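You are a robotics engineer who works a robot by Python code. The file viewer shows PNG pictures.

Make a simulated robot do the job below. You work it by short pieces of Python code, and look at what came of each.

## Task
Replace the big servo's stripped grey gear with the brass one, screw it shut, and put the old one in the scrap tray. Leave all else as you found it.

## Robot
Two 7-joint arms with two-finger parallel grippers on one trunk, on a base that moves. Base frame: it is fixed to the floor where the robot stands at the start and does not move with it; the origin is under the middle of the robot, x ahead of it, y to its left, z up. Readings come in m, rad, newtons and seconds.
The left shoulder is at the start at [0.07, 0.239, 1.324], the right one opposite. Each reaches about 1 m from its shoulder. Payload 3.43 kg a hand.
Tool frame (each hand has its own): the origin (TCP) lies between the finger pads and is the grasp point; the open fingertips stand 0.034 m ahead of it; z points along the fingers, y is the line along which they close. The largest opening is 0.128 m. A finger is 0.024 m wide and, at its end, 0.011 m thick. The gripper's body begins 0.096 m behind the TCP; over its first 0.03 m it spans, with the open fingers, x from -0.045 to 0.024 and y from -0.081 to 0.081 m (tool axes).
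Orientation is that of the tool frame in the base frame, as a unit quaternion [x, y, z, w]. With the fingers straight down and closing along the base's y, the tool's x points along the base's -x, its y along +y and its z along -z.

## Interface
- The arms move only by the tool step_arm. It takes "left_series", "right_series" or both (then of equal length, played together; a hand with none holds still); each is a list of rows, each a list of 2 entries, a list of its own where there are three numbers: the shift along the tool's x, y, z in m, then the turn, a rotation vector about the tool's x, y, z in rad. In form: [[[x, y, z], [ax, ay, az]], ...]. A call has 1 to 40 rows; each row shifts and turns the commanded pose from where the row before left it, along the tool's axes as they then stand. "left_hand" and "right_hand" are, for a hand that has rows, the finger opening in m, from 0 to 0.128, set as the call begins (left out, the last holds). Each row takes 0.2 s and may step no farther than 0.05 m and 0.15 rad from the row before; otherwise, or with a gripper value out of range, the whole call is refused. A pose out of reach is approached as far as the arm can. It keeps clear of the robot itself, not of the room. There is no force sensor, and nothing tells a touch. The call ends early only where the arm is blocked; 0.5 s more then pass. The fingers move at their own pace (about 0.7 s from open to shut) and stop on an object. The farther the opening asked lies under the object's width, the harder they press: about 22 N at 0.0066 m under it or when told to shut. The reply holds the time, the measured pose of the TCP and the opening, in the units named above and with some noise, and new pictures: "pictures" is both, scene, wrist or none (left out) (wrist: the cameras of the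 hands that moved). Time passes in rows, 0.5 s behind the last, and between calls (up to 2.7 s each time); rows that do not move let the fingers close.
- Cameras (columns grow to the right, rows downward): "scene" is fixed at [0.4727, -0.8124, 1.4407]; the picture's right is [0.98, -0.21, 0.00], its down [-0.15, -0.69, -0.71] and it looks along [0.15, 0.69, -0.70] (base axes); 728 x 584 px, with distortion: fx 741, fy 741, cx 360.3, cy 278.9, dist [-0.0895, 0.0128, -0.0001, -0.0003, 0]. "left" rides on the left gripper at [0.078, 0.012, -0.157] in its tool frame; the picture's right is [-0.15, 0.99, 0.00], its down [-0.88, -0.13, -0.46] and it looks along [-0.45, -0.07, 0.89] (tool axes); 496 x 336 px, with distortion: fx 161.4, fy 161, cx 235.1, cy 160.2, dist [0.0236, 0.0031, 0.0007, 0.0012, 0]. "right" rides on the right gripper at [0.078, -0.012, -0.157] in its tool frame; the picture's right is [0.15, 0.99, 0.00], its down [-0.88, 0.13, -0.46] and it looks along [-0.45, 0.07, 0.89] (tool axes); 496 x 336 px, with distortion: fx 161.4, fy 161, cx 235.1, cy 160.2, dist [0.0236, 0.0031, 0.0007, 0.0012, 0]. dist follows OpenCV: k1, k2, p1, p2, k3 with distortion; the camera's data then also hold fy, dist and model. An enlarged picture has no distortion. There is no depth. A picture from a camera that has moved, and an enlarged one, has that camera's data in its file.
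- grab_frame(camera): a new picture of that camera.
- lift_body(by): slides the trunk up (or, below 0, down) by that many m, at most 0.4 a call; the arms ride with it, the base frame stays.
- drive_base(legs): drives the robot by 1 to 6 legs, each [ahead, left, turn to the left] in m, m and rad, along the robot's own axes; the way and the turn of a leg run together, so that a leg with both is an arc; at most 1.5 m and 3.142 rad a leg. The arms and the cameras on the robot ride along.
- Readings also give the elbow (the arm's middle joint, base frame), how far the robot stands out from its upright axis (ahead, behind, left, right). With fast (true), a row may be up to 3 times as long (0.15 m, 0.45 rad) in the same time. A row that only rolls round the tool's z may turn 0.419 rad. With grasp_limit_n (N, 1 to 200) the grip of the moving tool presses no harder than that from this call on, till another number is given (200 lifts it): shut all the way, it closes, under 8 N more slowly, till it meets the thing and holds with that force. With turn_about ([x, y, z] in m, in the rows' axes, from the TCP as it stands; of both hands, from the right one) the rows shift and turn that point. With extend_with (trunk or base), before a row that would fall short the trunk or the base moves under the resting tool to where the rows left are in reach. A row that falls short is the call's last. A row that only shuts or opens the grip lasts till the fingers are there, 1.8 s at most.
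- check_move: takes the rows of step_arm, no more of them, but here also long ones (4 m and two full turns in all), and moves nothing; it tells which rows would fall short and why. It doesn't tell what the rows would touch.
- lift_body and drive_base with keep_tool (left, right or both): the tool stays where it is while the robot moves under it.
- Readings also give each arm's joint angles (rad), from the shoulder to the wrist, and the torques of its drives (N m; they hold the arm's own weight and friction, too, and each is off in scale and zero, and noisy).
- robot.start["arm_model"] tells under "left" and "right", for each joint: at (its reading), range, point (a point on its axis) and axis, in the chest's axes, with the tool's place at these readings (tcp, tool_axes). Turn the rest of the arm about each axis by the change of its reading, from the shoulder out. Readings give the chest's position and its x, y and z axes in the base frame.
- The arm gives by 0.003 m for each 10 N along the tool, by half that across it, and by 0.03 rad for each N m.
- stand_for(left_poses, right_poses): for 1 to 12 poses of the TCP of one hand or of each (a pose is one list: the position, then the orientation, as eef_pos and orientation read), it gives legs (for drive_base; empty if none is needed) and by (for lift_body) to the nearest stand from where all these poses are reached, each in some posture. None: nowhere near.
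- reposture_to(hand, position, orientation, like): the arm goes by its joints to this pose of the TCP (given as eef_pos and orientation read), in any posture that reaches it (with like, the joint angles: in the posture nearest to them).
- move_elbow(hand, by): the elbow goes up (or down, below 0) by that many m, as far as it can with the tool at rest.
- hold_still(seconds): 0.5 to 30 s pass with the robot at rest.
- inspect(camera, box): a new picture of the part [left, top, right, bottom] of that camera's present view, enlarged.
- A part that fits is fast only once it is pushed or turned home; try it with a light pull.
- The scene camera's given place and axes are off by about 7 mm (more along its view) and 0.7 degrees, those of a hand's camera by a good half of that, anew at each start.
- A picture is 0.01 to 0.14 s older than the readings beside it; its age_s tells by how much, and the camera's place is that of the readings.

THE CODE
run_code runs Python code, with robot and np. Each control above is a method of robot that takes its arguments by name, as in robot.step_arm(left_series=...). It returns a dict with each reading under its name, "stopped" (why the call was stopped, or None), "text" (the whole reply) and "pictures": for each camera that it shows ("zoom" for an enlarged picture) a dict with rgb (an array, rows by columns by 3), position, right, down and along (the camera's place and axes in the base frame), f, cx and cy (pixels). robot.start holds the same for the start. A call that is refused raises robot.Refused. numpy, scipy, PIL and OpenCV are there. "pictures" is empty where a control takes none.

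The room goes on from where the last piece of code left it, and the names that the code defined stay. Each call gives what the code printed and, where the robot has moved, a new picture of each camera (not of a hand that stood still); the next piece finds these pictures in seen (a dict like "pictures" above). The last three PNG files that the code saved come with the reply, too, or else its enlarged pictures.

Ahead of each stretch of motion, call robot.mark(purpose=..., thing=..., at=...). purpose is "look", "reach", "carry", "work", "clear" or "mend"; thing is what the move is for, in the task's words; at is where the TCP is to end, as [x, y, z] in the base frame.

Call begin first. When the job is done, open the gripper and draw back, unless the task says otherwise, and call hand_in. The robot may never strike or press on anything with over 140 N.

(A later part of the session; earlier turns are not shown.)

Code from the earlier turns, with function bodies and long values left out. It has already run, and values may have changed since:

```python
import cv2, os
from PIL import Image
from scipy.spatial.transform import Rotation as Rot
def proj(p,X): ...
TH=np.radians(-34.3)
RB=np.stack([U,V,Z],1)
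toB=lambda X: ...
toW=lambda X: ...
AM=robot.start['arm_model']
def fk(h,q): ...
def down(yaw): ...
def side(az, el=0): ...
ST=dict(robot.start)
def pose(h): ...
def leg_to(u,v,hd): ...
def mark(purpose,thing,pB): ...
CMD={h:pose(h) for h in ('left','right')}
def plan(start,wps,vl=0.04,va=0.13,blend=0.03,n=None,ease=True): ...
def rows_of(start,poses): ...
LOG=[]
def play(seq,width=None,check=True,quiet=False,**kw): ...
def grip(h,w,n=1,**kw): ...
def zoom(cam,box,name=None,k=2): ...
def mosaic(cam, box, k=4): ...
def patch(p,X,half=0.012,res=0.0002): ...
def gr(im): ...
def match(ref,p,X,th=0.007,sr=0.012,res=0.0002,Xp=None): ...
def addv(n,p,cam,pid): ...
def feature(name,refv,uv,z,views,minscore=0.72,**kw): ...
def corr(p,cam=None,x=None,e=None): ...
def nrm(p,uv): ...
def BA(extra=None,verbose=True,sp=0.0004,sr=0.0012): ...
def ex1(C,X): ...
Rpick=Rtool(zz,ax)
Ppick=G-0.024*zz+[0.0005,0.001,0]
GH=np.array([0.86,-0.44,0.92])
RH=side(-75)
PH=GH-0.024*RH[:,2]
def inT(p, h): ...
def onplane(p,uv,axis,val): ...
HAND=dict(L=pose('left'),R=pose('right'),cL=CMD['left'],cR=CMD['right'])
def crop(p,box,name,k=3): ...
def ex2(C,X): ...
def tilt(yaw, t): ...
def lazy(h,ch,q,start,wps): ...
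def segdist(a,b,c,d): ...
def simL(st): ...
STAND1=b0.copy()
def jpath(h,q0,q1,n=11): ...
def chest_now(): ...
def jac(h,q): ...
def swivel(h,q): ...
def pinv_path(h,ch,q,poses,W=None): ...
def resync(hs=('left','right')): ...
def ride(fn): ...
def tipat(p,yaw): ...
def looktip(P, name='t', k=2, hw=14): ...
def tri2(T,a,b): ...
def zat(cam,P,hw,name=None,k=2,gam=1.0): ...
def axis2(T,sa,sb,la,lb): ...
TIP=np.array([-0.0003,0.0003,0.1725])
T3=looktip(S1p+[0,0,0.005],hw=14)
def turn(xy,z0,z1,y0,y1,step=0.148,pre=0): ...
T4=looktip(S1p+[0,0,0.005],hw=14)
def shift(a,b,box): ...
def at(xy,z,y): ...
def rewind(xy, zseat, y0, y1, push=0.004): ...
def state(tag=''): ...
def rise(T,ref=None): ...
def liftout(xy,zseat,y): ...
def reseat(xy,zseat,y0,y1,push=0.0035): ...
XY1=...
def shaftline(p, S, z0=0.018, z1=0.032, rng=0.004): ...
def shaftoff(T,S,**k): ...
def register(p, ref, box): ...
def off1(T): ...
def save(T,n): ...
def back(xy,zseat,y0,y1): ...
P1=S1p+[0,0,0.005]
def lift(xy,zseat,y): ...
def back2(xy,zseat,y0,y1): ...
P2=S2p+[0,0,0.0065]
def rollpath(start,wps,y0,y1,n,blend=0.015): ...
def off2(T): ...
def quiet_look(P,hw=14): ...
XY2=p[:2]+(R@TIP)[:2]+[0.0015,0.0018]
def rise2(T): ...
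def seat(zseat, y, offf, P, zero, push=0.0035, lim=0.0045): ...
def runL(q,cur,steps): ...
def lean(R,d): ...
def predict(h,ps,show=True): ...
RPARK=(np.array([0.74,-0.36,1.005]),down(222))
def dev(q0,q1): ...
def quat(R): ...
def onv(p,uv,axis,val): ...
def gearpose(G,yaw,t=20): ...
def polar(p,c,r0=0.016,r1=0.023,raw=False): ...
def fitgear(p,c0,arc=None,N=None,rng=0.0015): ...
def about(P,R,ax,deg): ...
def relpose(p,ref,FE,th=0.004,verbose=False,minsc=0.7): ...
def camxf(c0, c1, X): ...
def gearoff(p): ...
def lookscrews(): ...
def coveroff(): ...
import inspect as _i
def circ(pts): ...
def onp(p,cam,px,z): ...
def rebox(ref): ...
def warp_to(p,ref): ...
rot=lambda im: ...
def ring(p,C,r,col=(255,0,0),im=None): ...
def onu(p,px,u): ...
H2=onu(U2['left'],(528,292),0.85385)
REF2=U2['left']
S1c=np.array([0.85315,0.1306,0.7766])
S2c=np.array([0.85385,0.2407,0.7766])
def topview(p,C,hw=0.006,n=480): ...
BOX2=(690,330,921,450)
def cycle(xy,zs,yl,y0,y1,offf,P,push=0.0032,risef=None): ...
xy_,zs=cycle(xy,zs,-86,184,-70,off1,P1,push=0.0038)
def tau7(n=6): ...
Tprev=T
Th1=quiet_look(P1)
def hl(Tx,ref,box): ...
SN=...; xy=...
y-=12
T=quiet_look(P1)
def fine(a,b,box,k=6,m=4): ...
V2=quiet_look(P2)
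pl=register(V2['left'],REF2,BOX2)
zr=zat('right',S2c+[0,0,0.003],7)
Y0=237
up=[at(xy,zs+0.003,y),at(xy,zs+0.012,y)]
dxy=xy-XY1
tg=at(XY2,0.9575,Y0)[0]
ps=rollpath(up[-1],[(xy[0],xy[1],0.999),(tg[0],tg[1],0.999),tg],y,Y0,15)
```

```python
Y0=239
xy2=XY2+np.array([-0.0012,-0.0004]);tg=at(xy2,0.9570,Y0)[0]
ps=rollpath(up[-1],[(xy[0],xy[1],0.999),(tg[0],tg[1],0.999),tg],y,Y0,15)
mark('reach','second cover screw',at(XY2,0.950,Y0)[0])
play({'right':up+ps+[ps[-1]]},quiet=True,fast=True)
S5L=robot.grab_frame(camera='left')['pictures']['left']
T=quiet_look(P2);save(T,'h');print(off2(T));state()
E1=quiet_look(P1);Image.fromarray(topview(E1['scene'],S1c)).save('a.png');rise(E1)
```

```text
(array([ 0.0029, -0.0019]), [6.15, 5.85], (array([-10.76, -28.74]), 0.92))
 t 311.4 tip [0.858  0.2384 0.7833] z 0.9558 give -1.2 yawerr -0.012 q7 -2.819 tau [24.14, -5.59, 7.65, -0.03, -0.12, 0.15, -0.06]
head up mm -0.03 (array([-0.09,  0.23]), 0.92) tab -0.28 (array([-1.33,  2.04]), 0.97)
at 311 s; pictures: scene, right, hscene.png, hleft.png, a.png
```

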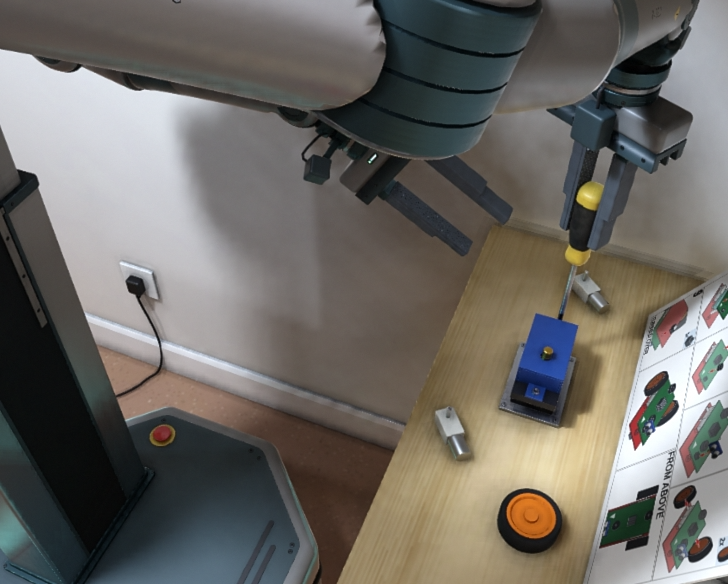

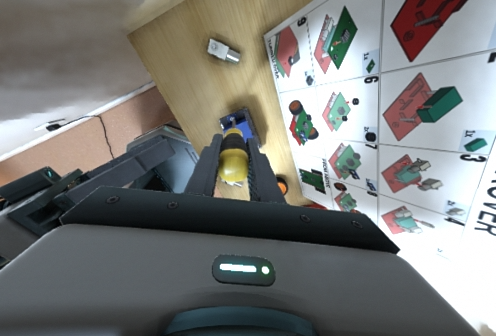

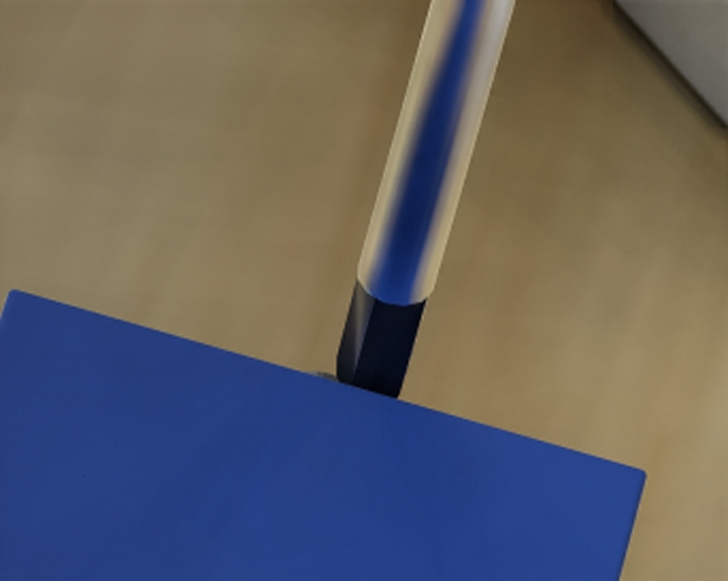

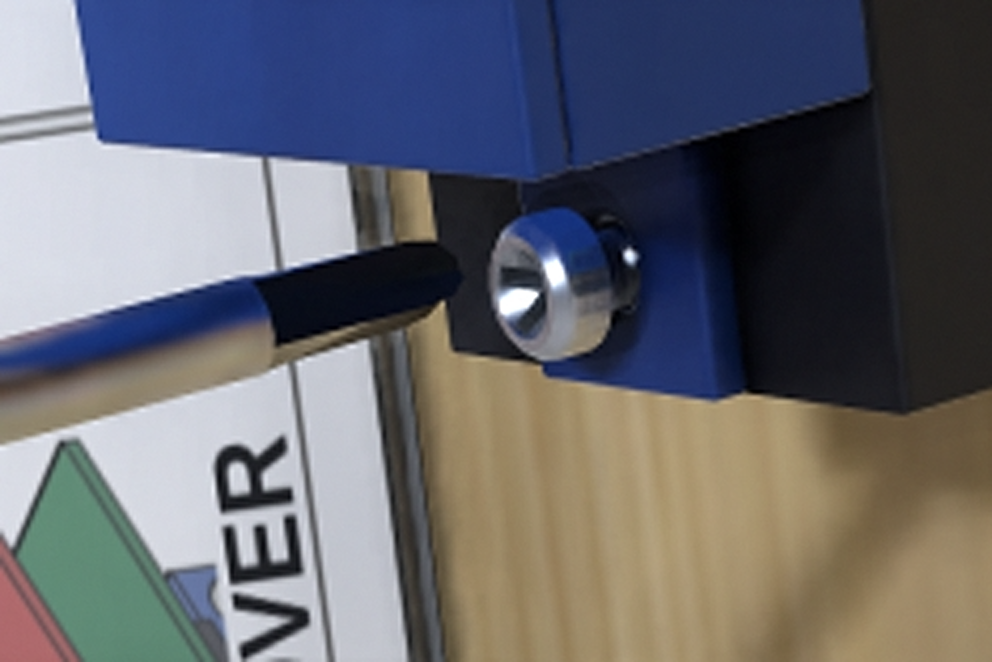

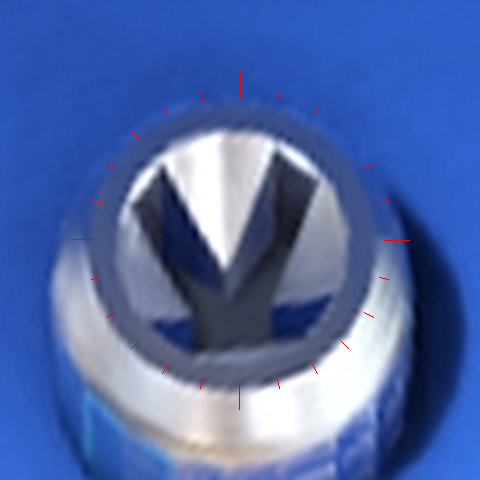

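```python
o=off2(T)[0]
xy=xy2-o*np.array([1.0,0.85])
play({'right':[at(xy,0.9568,Y0),at(xy,0.9555,Y0)]},quiet=True)
T=quiet_look(P2);save(T,'h');print(off2(T));state();print(xy)
```

```text
(array([-0.0001,  0.0002]), [6.15, 6.05], (array([-13.  , -30.04]), 0.97))
 t 312.2 tip [0.8545 0.2396 0.7831] z 0.9556 give 0.1 yawerr -0.014 q7 -2.812 tau [24.2, -5.14, 7.28, 0.32, -0.21, 0.21, 0.0]
[0.8506 0.2416]
at 312 s; pictures: scene, right, hscene.png, hleft.png
```

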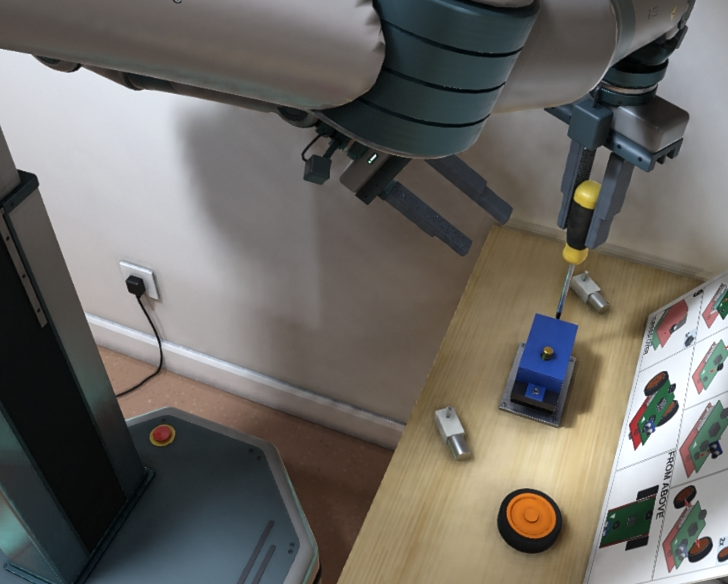

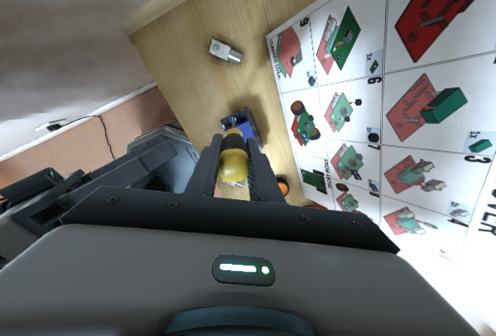

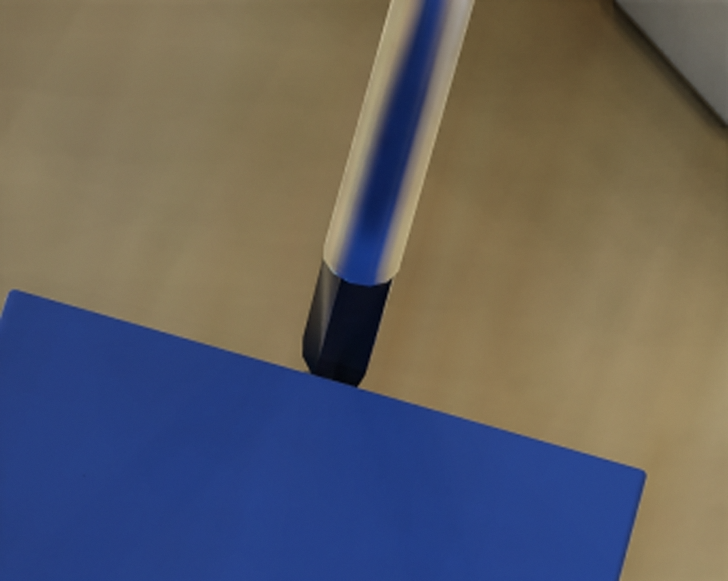

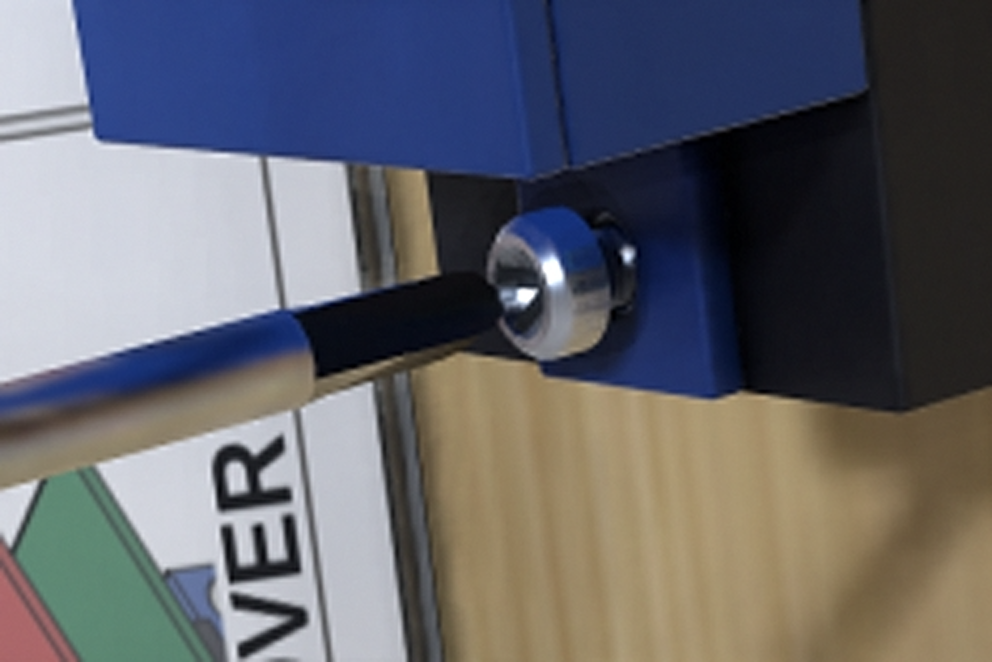

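```python
q_=corr(REF2);PXZ2n=proj(q_,toW(H2+[0,0,0.001]))-proj(q_,toW(H2));print(PXZ2n)
def rise2n(T):
    p=register(T['left'],REF2,BOX2);bg=p['sc'][0];h=shift(REF2,p,(556,232,622,345))
    print('head up mm',round(3.2+float((h[0]-bg)@PXZ2n/(PXZ2n@PXZ2n)),2),(h[0]-bg).round(1),h[1],p['sc'])
play({'right':[at(xy,0.9535,Y0),at(xy,0.9515,Y0),at(xy,0.9495,Y0),at(xy,0.9475,Y0)]},quiet=True)
T=quiet_look(P2);save(T,'h');o=off2(T);print(o);state();rise2n(T)
if np.abs(o[0]).max()<0.0008 and pose('right')[0][2]<0.9522:
    mark('work','second cover screw',at(XY2,0.9493,-86)[0])
    play({'right':turn(xy,0.9470,0.9461,Y0,-86)},quiet=True)
    T=quiet_look(P2);save(T,'h');print(off2(T));state('end');rise2n(T)
```

```text
[-12.7292   3.5207]
(array([-0.0003,  0.0002]), [6.15, 6.05], (array([-10.61, -27.91]), 0.93))
 t 313.0 tip [0.8555 0.2402 0.7774] z 0.9499 give 2.4 yawerr -0.014 q7 -2.817 tau [21.49, -4.23, 6.53, 0.26, -0.15, 0.3, 0.06]
head up mm 3.0 [ 2.6 -0.4] 0.9 (array([-10.61, -27.91]), 0.93)
(array([-0.0003, -0.    ]), [6.15, 6.05], (array([ -8.94, -25.32]), 0.94))
end t 321.3 tip [0.8541 0.2402 0.7776] z 0.9501 give 4.0 yawerr -0.004 q7 2.765 tau [19.04, -6.6, 5.07, 2.55, 0.12, 0.25, -0.02]
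head up mm 2.2 [12.8 -3.4] 0.8 (array([ -8.94, -25.32]), 0.94)
at 321 s; pictures: scene, right, hscene.png, hleft.png
```

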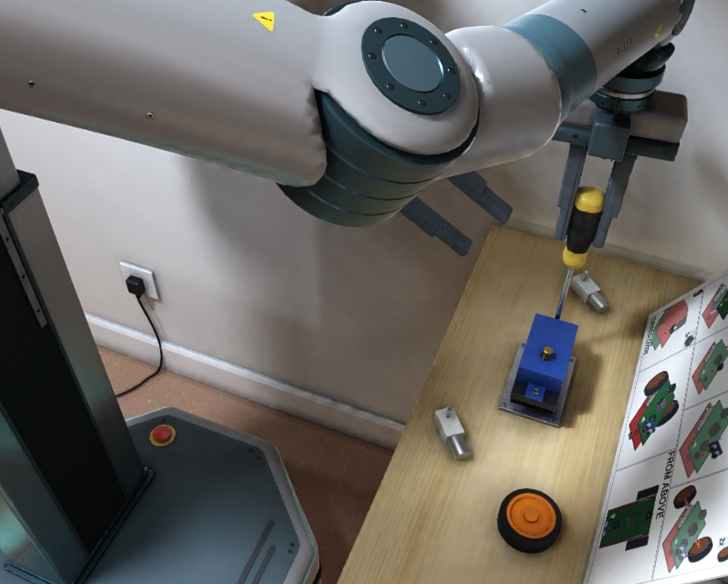

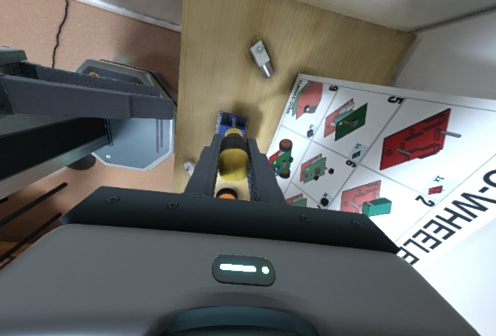

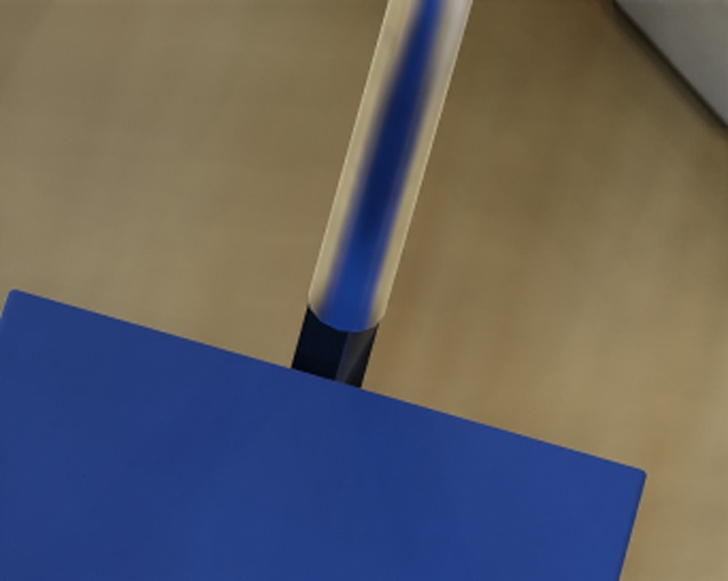

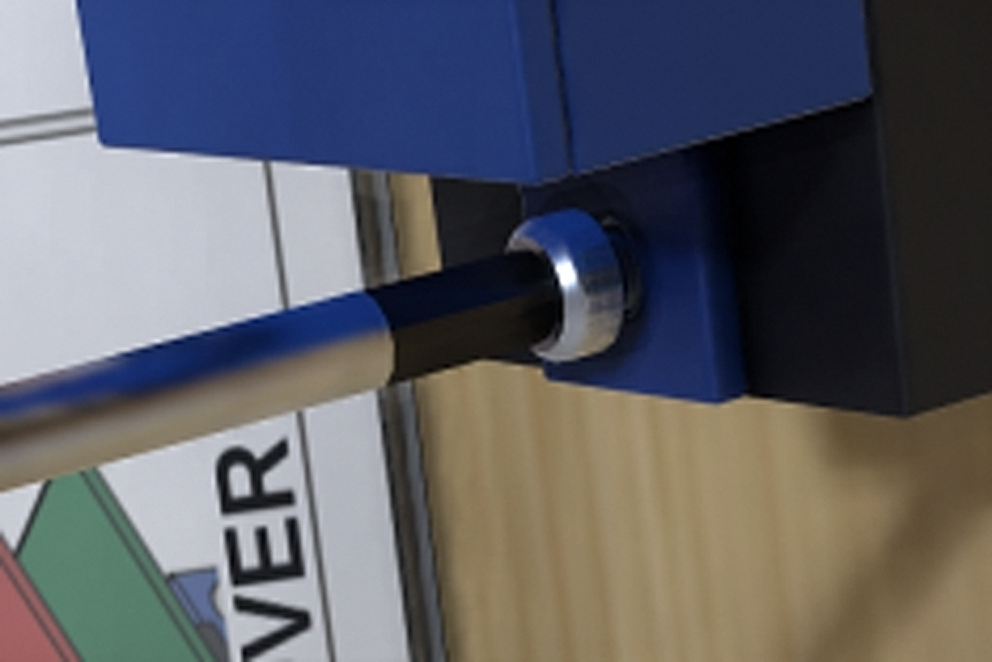

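```python
Z0=np.array([-0.0003,0.0001]);zs=0.9497
for k in range(3):
    xy_,zs=cycle(xy,zs,-86,184,-86,off2,P2,risef=rise2n)
    if xy_ is None: break
    xy=xy_
print(zs)
```

```text
hover off mm [0.13 0.04] [6.15, 6.05] 0.96 z 0.9571 aim drift [ 2.  -2.1  0.4]
  in t 326.1 tip [0.8527 0.2408 0.7769] z 0.9494 give 2.9 yawerr -0.014 q7 -1.85 tau [19.51, -5.17, 5.47, -0.16, 0.25, 0.41, 0.0]
  seated off mm [-0.07  0.05]
(array([-0.0002, -0.    ]), [6.15, 6.05], (array([ -9.83, -28.12]), 0.92))
end t 333.2 tip [0.8546 0.2397 0.7769] z 0.9494 give 3.5 yawerr -0.008 q7 2.768 tau [19.75, -7.58, 5.55, 2.58, 0.13, 0.39, -0.04]
head up mm 1.68 [19.  -6.2] 0.78 (array([ -9.83, -28.12]), 0.92)
  hover off mm [ 0.92 -0.1 ] [6.15, 6.05] 0.94 z 0.9568 aim drift [1.3 1.  0.7]
  in t 337.8 tip [0.8543 0.2391 0.7765] z 0.949 give 3.1 yawerr -0.006 q7 -1.864 tau [20.17, -4.76, 5.77, -0.38, -0.13, 0.38, -0.01]
  seated off mm [ 0.03 -0.05]
(array([-0.0001, -0.0002]), [6.15, 6.05], (array([ -8.45, -26.43]), 0.97))
end t 344.7 tip [0.8551 0.2411 0.7759] z 0.9484 give 3.1 yawerr -0.006 q7 2.77 tau [20.1, -8.13, 4.82, 2.12, 0.05, 0.07, 0.01]
head up mm 1.09 [26.4 -9.2] 0.74 (array([ -8.45, -26.43]), 0.97)
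  hover off mm [ 0.77 -0.49] [6.15, 6.05] 0.97 z 0.955 aim drift [ 0.7 -0.4 -0.5]
  in t 349.6 tip [0.8546 0.2394 0.7756] z 0.9481 give 2.8 yawerr -0.014 q7 -1.857 tau [21.41, -5.35, 6.57, -0.2, 0.01, 0.42, -0.09]
  seated off mm [-0.02  0.01]
(array([-0.0001,  0.0001]), [6.15, 6.05], (array([ -8.63, -26.61]), 0.97))
end t 356.6 tip [0.8547 0.2392 0.7767] z 0.9492 give 4.5 yawerr -0.015 q7 2.768 tau [20.81, -8.21, 5.76, 3.32, 0.16, 0.45, 0.0]
head up mm 0.48 [ 34.2 -10.9] 0.64 (array([ -8.63, -26.61]), 0.97)
0.9478999999999999
at 357 s; pictures: scene, hscene.png, hleft.png
```

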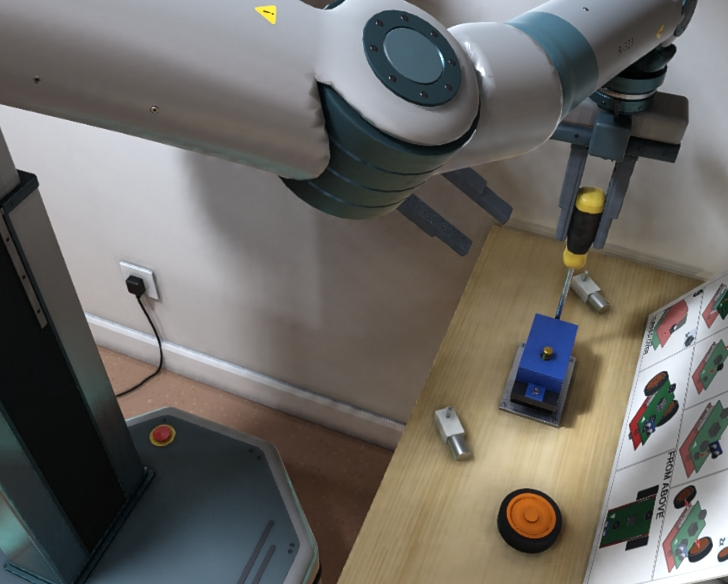

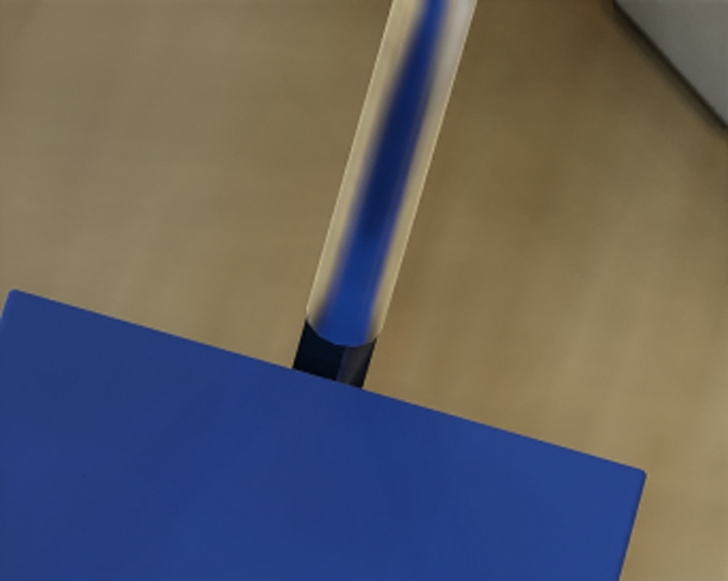

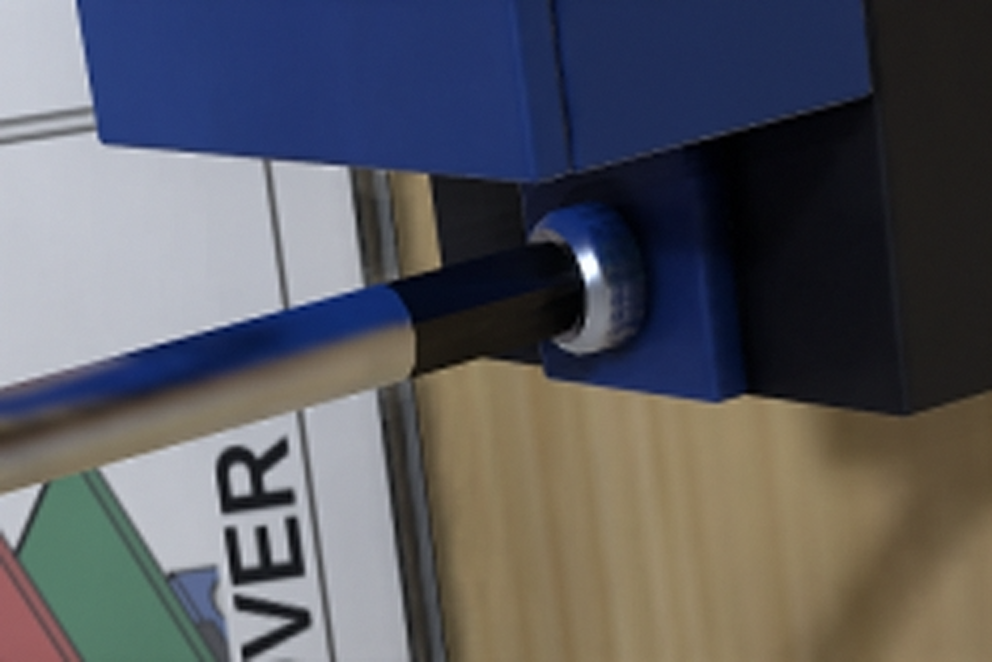

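```python
xy_,zs=cycle(xy,zs,-86,184,-86,off2,P2,push=0.0036,risef=rise2n)
if xy_ is not None: xy=xy_
F5=quiet_look(P2)
```

```text
hover off mm [-1.    0.76] [6.1, 6.1] 0.97 z 0.9567 aim drift [-0.6 -0.3  1.8]
  in t 361.0 tip [0.8532 0.2418 0.7749] z 0.9474 give 3.1 yawerr -0.008 q7 -1.873 tau [20.72, -4.09, 5.5, -0.6, -0.3, 0.44, -0.02]
  seated off mm [ 0.12 -0.11]
(array([-0.    ,  0.0001]), [6.15, 6.05], (array([ -8.29, -25.68]), 0.96))
end t 367.8 tip [0.8553 0.2406 0.7759] z 0.9484 give 4.7 yawerr -0.009 q7 2.765 tau [20.56, -6.96, 4.56, 1.95, -0.02, 0.47, 0.02]
head up mm -0.21 [ 43.2 -12.7] 0.43 (array([ -8.29, -25.68]), 0.96)
at 368 s; pictures: scene, hscene.png, hleft.png
```

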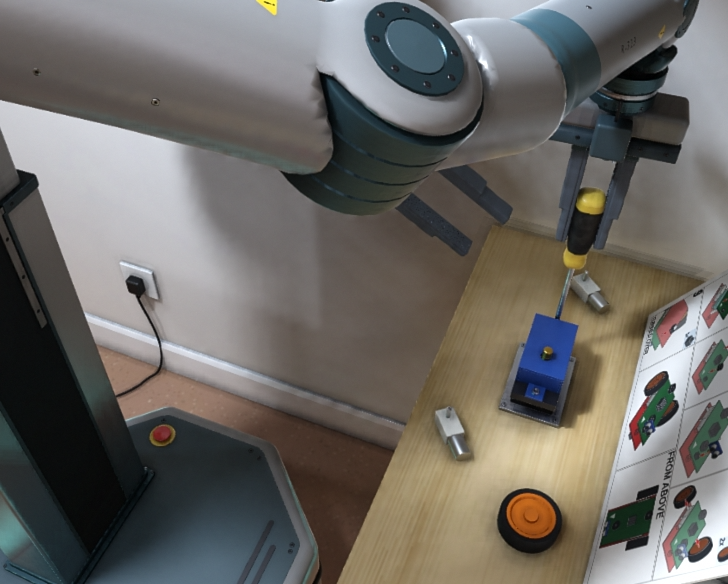

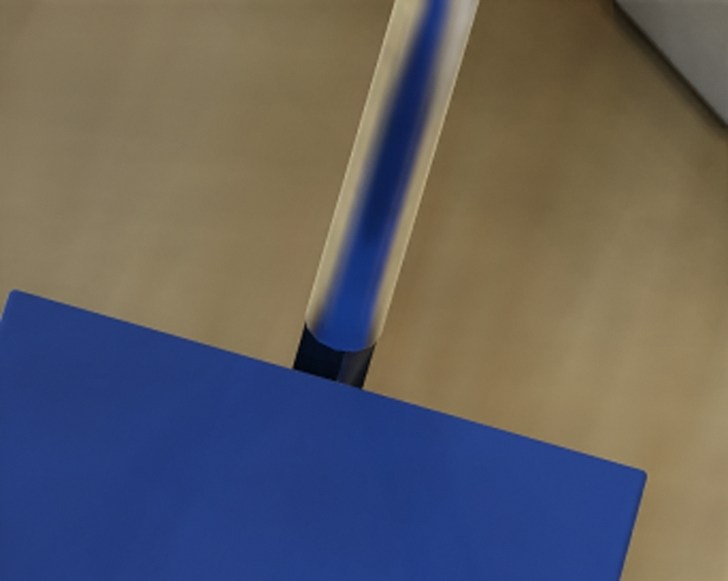

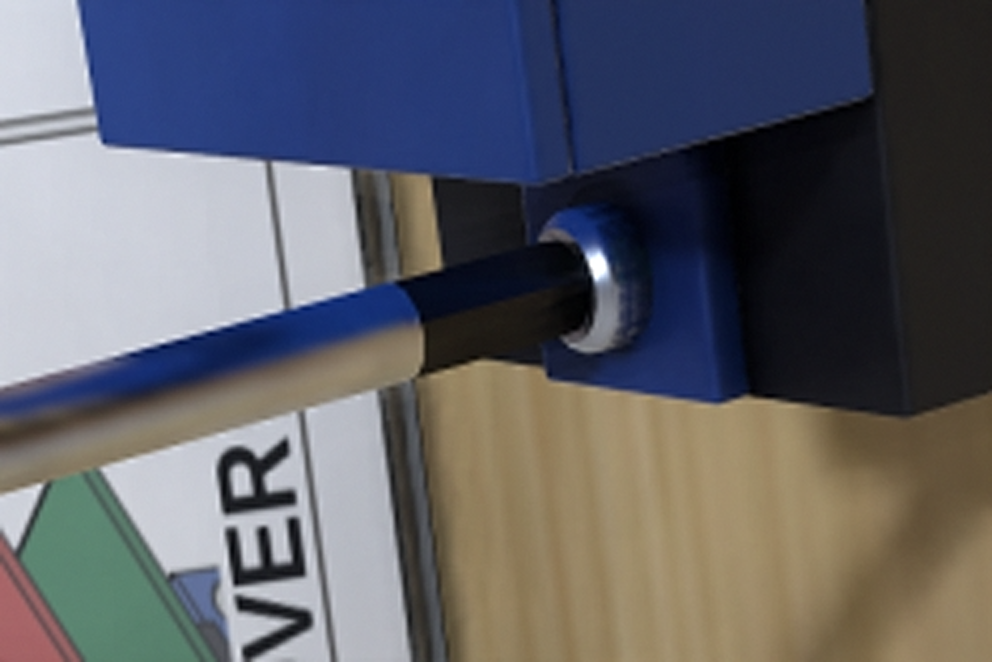

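```python
back(xy,zs,-86,5)
n=seat(zs,5,off2,P2,Z0,push=0.0042)
if n is not None:
    xy=n;y=5;SN2=[]
    for dy in (35,17):
        play({'right':turn(xy,zs-0.0042,zs-0.0042,y,y-dy,step=0.125)},quiet=True);y-=dy
        T=quiet_look(P2);SN2.append(T);state(str(y));rise2n(T)
        print('  cover',shift(F5['scene'],T['scene'],(580,420,657,510)), 'head vs stroke 5',(lambda p:shift(register(F5['left'],REF2,BOX2),p,(565,215,660,350))[0]-p['sc'][0]+register(F5['left'],REF2,BOX2)['sc'][0])(register(T['left'],REF2,BOX2)))
        if ST['right_joint torques'][6]>0.13 or pose('right')[0][2]>zs+0.0025: break
    save(T,'h')
```

```text
hover off mm [ 1.52 -1.1 ] [6.15, 6.05] 0.92 z 0.9541 aim drift [ 2.4  0.6 -0.2]
  in t 371.1 tip [0.854  0.2399 0.7744] z 0.9469 give 3.8 yawerr -0.014 q7 1.225 tau [19.72, -6.35, 5.77, 1.14, 0.2, 0.6, -0.04]
  seated off mm [0.23 0.11]
-30 t 372.6 tip [0.8545 0.2396 0.7743] z 0.9468 give 3.7 yawerr -0.011 q7 1.826 tau [20.47, -6.73, 5.46, 1.58, 0.12, 0.66, 0.06]
head up mm -0.1 [ 40.7 -16.3] 0.43 (array([-10.99, -26.39]), 0.97)
  cover (array([0.27, 0.28]), 0.99) head vs stroke 5 [-0.81 -0.71]
-47 t 373.8 tip [0.854  0.2394 0.7743] z 0.9468 give 3.7 yawerr -0.009 q7 2.11 tau [19.69, -6.8, 5.33, 2.07, 0.11, 0.45, 0.07]
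head up mm -0.17 [ 41.2 -17.7] 0.42 (array([-11.09, -28.64]), 0.92)
  cover (array([0.35, 0.42]), 0.99) head vs stroke 5 [ 0.03 -1.01]
at 374 s; pictures: scene, right, hscene.png, hleft.png
```

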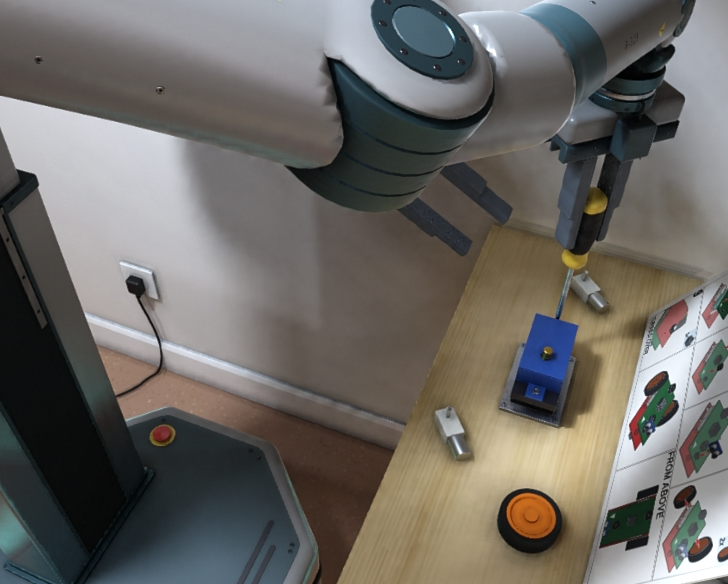

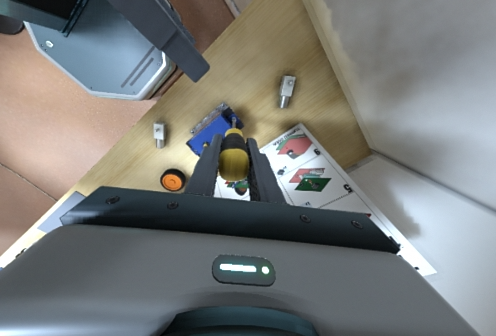

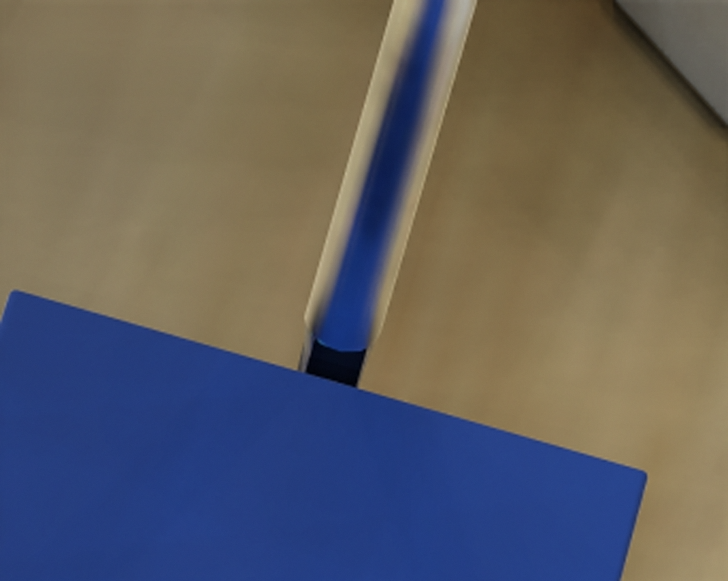

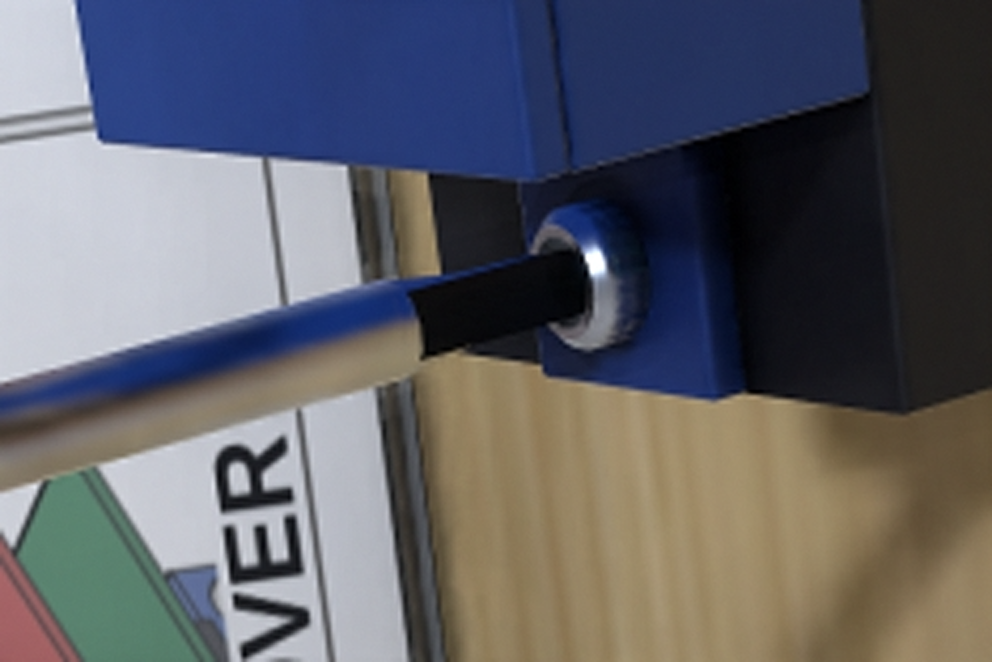

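```python
play({'right':turn(xy,zs-0.0042,zs-0.0042,y,y-17,step=0.11)},quiet=True);y-=17
T=quiet_look(P2);SN2.append(T);state(str(y));rise2n(T);print('  cover',shift(F5['scene'],T['scene'],(580,420,657,510)))
save(T,'h')
print(STAND1,Ppick,Rpick,GH,RH,PH,HAND,RPARK)
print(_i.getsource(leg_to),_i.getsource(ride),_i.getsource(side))
for st,c in LOG:
    if st['time']<31:
        print(st['time'],np.round(st['robot x, y, heading'],3),round(st['chest position'][2],3))
        for h in('left','right'):
            R_=RB.T@Rot.from_quat(st[h+'_orientation']).as_matrix()
            print('   ',h,toB(np.array(st[h+'_eef_pos'])).round(4),'x',R_[:,0].round(2),'z',R_[:,2].round(2),st[h+'_width'],np.round(st[h+'_joint angles'],2))
```

```text
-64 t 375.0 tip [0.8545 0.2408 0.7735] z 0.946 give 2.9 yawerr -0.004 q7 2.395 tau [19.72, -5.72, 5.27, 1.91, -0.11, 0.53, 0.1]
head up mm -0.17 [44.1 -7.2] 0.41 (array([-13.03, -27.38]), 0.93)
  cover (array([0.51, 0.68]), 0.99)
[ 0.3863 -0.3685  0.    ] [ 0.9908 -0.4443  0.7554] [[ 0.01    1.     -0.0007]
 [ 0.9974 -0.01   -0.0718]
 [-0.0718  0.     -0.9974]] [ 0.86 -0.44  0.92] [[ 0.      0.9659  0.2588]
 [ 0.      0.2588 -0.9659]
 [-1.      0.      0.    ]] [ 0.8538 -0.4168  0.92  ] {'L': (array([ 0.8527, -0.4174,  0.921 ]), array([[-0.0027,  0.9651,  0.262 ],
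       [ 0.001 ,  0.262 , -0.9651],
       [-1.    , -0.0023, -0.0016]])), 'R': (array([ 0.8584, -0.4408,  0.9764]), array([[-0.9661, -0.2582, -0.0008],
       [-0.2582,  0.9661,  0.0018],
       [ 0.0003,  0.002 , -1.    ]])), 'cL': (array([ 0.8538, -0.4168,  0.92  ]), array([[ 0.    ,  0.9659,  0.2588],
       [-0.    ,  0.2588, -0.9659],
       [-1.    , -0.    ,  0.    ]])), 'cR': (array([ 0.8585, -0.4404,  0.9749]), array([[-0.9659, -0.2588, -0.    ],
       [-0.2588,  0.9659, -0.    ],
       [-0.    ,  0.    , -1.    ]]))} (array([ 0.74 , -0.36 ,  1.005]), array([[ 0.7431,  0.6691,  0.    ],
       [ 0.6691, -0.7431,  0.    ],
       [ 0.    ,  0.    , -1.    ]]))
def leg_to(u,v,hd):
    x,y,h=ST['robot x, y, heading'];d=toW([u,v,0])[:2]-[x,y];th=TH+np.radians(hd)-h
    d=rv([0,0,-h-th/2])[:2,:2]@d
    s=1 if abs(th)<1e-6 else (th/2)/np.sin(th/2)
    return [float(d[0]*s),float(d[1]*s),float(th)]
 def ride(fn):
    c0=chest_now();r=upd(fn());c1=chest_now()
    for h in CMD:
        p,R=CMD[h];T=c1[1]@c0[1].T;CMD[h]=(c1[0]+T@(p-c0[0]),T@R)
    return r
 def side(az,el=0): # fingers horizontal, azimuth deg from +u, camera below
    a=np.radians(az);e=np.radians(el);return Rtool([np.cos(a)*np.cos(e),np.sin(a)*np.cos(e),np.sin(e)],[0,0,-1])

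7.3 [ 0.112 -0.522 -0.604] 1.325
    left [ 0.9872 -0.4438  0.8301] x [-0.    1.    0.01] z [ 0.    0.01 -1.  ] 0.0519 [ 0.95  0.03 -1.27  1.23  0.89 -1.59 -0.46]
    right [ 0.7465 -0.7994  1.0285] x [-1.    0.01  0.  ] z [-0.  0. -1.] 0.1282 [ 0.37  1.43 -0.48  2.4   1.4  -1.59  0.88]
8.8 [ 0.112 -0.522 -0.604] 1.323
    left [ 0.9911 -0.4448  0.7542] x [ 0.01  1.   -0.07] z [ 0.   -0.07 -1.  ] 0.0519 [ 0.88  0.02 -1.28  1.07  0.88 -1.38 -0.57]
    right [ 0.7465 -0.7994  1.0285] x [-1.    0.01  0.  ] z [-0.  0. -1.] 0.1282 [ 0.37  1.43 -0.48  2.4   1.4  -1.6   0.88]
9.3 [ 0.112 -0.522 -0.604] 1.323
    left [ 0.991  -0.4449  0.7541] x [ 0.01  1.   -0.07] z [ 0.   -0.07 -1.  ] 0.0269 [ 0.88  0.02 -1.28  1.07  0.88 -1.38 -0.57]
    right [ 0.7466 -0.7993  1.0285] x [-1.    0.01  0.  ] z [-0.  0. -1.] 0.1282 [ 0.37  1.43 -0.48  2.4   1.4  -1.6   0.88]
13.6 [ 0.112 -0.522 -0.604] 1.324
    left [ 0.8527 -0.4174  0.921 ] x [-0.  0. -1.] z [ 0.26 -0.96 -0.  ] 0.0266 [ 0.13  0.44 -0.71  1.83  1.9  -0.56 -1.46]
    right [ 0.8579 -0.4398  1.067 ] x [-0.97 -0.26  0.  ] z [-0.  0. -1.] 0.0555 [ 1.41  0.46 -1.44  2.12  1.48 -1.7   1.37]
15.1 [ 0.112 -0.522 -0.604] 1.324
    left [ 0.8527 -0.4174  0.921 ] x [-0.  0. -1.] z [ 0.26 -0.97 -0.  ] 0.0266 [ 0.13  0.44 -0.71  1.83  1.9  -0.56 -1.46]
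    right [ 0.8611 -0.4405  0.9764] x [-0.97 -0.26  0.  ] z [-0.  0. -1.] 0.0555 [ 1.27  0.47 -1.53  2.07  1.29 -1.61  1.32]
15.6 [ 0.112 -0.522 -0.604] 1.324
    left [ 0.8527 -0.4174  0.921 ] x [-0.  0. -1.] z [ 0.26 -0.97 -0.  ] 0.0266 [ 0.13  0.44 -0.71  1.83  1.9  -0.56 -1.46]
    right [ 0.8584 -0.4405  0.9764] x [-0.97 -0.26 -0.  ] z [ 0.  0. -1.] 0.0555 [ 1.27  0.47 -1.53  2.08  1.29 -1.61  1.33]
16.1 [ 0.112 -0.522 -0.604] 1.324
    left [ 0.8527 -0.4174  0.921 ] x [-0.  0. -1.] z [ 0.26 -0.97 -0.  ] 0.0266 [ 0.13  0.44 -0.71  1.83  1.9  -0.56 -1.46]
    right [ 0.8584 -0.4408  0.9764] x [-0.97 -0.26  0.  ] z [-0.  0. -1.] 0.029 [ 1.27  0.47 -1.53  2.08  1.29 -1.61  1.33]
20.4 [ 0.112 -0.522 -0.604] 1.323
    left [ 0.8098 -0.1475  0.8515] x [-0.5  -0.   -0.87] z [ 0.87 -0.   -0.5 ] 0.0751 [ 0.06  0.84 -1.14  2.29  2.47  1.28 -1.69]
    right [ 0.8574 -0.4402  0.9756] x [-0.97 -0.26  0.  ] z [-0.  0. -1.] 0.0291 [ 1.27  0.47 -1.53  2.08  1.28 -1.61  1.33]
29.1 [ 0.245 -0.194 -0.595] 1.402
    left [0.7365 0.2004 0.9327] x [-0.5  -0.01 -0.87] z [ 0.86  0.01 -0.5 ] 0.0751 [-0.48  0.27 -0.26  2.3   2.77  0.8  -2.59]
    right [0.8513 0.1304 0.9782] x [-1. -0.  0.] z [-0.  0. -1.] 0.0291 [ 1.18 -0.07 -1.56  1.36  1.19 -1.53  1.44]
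at 375 s; pictures: scene, right, hscene.png, hleft.png
```

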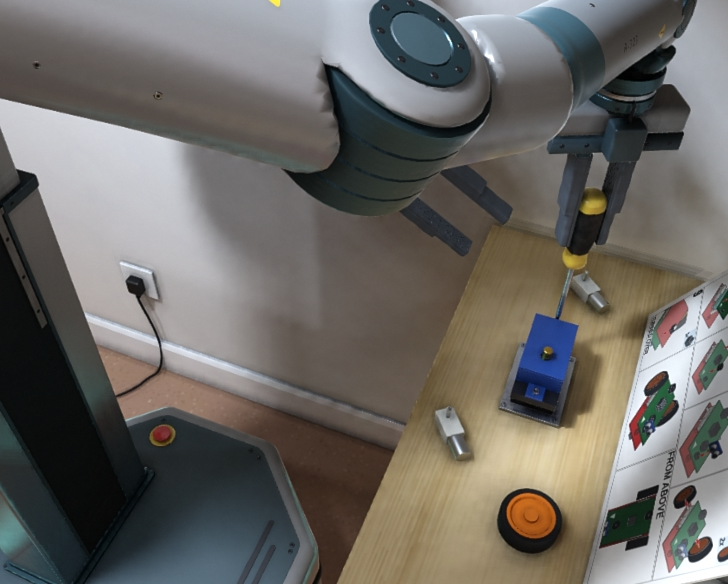

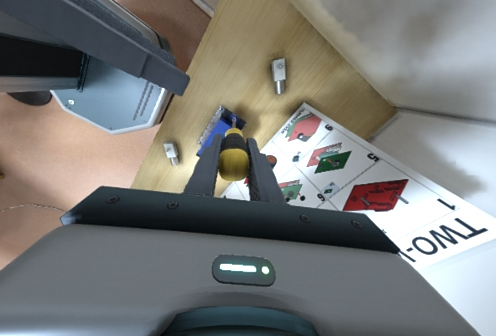

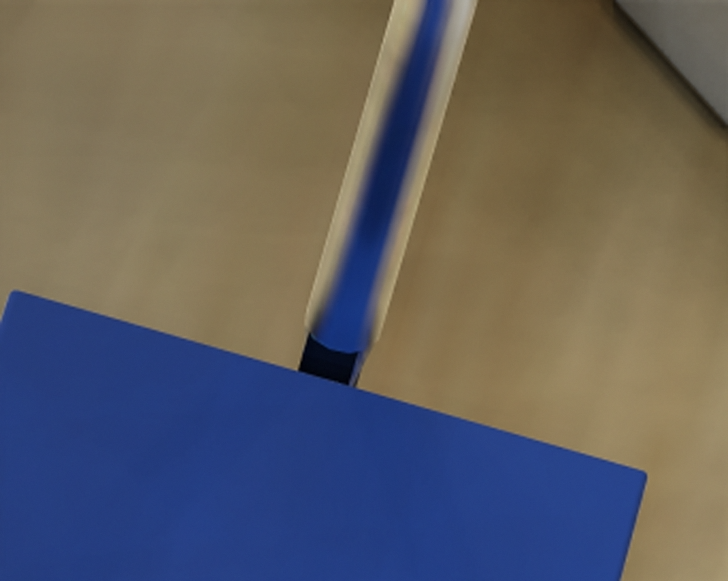

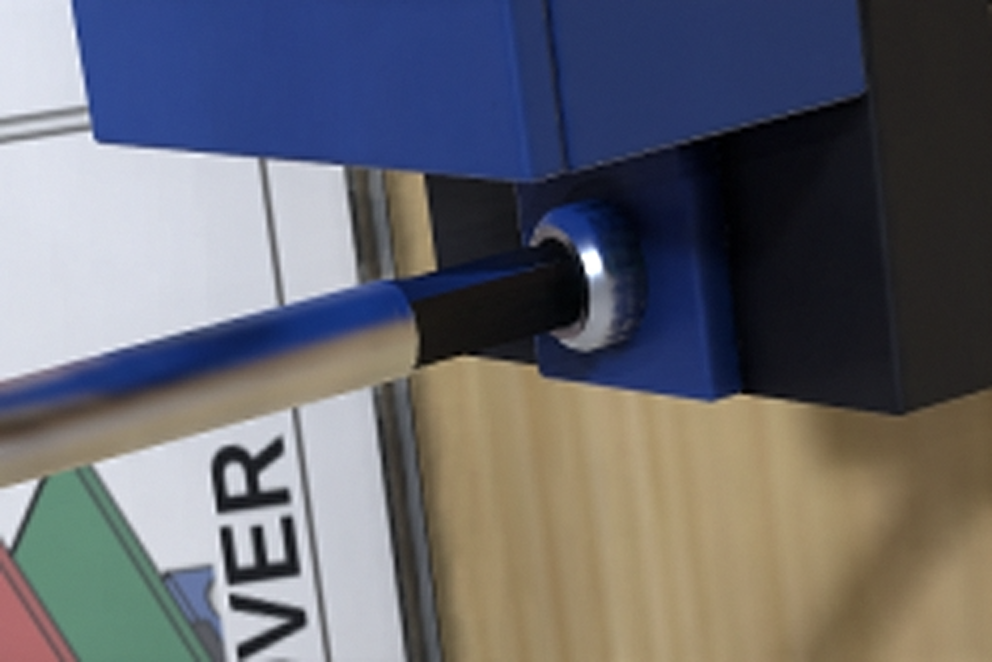

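```python
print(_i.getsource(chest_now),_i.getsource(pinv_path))
def sim(h,ch,q0,ps,show=True):
    o=np.array(pinv_path(h,ch,q0,ps));lo,hi=np.array(AM[h]['range']).T
    E=np.array([ch[1]@fk(h,a)[2][3]+ch[0] for a in o]);m=np.minimum(o-lo,hi-o).min(0)
    if show: print(h,len(ps),'end',o[-1].round(2),'sw',round(swivel(h,o[-1])),'margins',m.round(2),'max step',np.abs(np.diff(o,axis=0)).max().round(2),'min|q6|',np.abs(o[:,5]).min().round(2),'elbow',E.min(0).round(2),E.max(0).round(2))
    return o,E
ch0=chest_now();bx=toB(np.array([*ST['robot x, y, heading'][:2],0]));print(bx,ch0,np.degrees(ST['robot x, y, heading'][2]-TH))
dB=np.array([STAND1[0]-bx[0],STAND1[1]-bx[1],0]);ch1=(ch0[0]+dB,ch0[1])
RG=np.array([0.8585,-0.4404,0.999]);RR=down(15)
up=[at(xy,zs+0.003,y),at(xy,zs+0.014,y)]
psR=up+plan(up[-1],[(np.array([xy[0],xy[1],1.002]),down(y+6)),(RG-dB,RR)],blend=0.012,vl=0.045)
oR,_=sim('right',ch0,ST['right_joint angles'],psR);print(np.array([p+R@TIP for p,R in psR]).round(3))
def left_for(pr,Rr):
    p0,R0=HAND['R'];pl,Rl=HAND['L'];Tm=Rr@R0.T;return pr+Tm@(pl-p0),Tm@Rl
LG=left_for(RG,RR);print(LG)
L0=(CMD['left'][0]+dB,CMD['left'][1]);pre=(LG[0]-LG[1][:,2]*0.06,LG[1])
psL=plan(L0,[pre],vl=0.04)+plan(pre,[LG],vl=0.02);oL,_=sim('left',ch1,ST['left_joint angles'],psL)
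```

```text
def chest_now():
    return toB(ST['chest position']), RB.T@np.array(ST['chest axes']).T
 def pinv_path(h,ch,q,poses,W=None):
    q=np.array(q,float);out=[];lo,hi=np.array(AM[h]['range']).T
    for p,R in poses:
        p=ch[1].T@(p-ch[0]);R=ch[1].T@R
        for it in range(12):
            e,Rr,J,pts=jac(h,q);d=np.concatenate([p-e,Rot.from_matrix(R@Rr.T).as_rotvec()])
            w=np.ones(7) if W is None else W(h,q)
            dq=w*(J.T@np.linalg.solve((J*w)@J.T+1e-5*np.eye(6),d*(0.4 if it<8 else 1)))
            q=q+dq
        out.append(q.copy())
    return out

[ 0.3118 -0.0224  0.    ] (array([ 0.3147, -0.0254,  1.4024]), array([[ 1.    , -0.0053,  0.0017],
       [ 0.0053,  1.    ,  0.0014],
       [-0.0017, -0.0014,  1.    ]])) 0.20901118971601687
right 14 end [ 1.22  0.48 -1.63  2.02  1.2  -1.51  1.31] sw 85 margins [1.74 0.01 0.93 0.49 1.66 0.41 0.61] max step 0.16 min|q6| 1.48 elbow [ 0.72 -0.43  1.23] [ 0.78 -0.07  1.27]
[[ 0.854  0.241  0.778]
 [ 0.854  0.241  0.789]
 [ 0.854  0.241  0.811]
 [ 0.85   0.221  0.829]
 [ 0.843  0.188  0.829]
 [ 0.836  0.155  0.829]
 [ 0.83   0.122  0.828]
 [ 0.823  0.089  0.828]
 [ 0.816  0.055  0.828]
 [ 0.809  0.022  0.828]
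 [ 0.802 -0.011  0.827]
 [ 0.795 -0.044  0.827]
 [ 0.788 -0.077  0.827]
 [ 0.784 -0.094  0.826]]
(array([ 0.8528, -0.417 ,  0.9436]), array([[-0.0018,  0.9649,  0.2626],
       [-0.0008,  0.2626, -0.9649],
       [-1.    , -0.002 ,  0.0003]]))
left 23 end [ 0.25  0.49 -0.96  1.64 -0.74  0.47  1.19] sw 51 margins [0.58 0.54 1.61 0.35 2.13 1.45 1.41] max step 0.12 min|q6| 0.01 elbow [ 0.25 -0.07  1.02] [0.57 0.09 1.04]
at 375 s; pictures: none, as the robot has not moved
```

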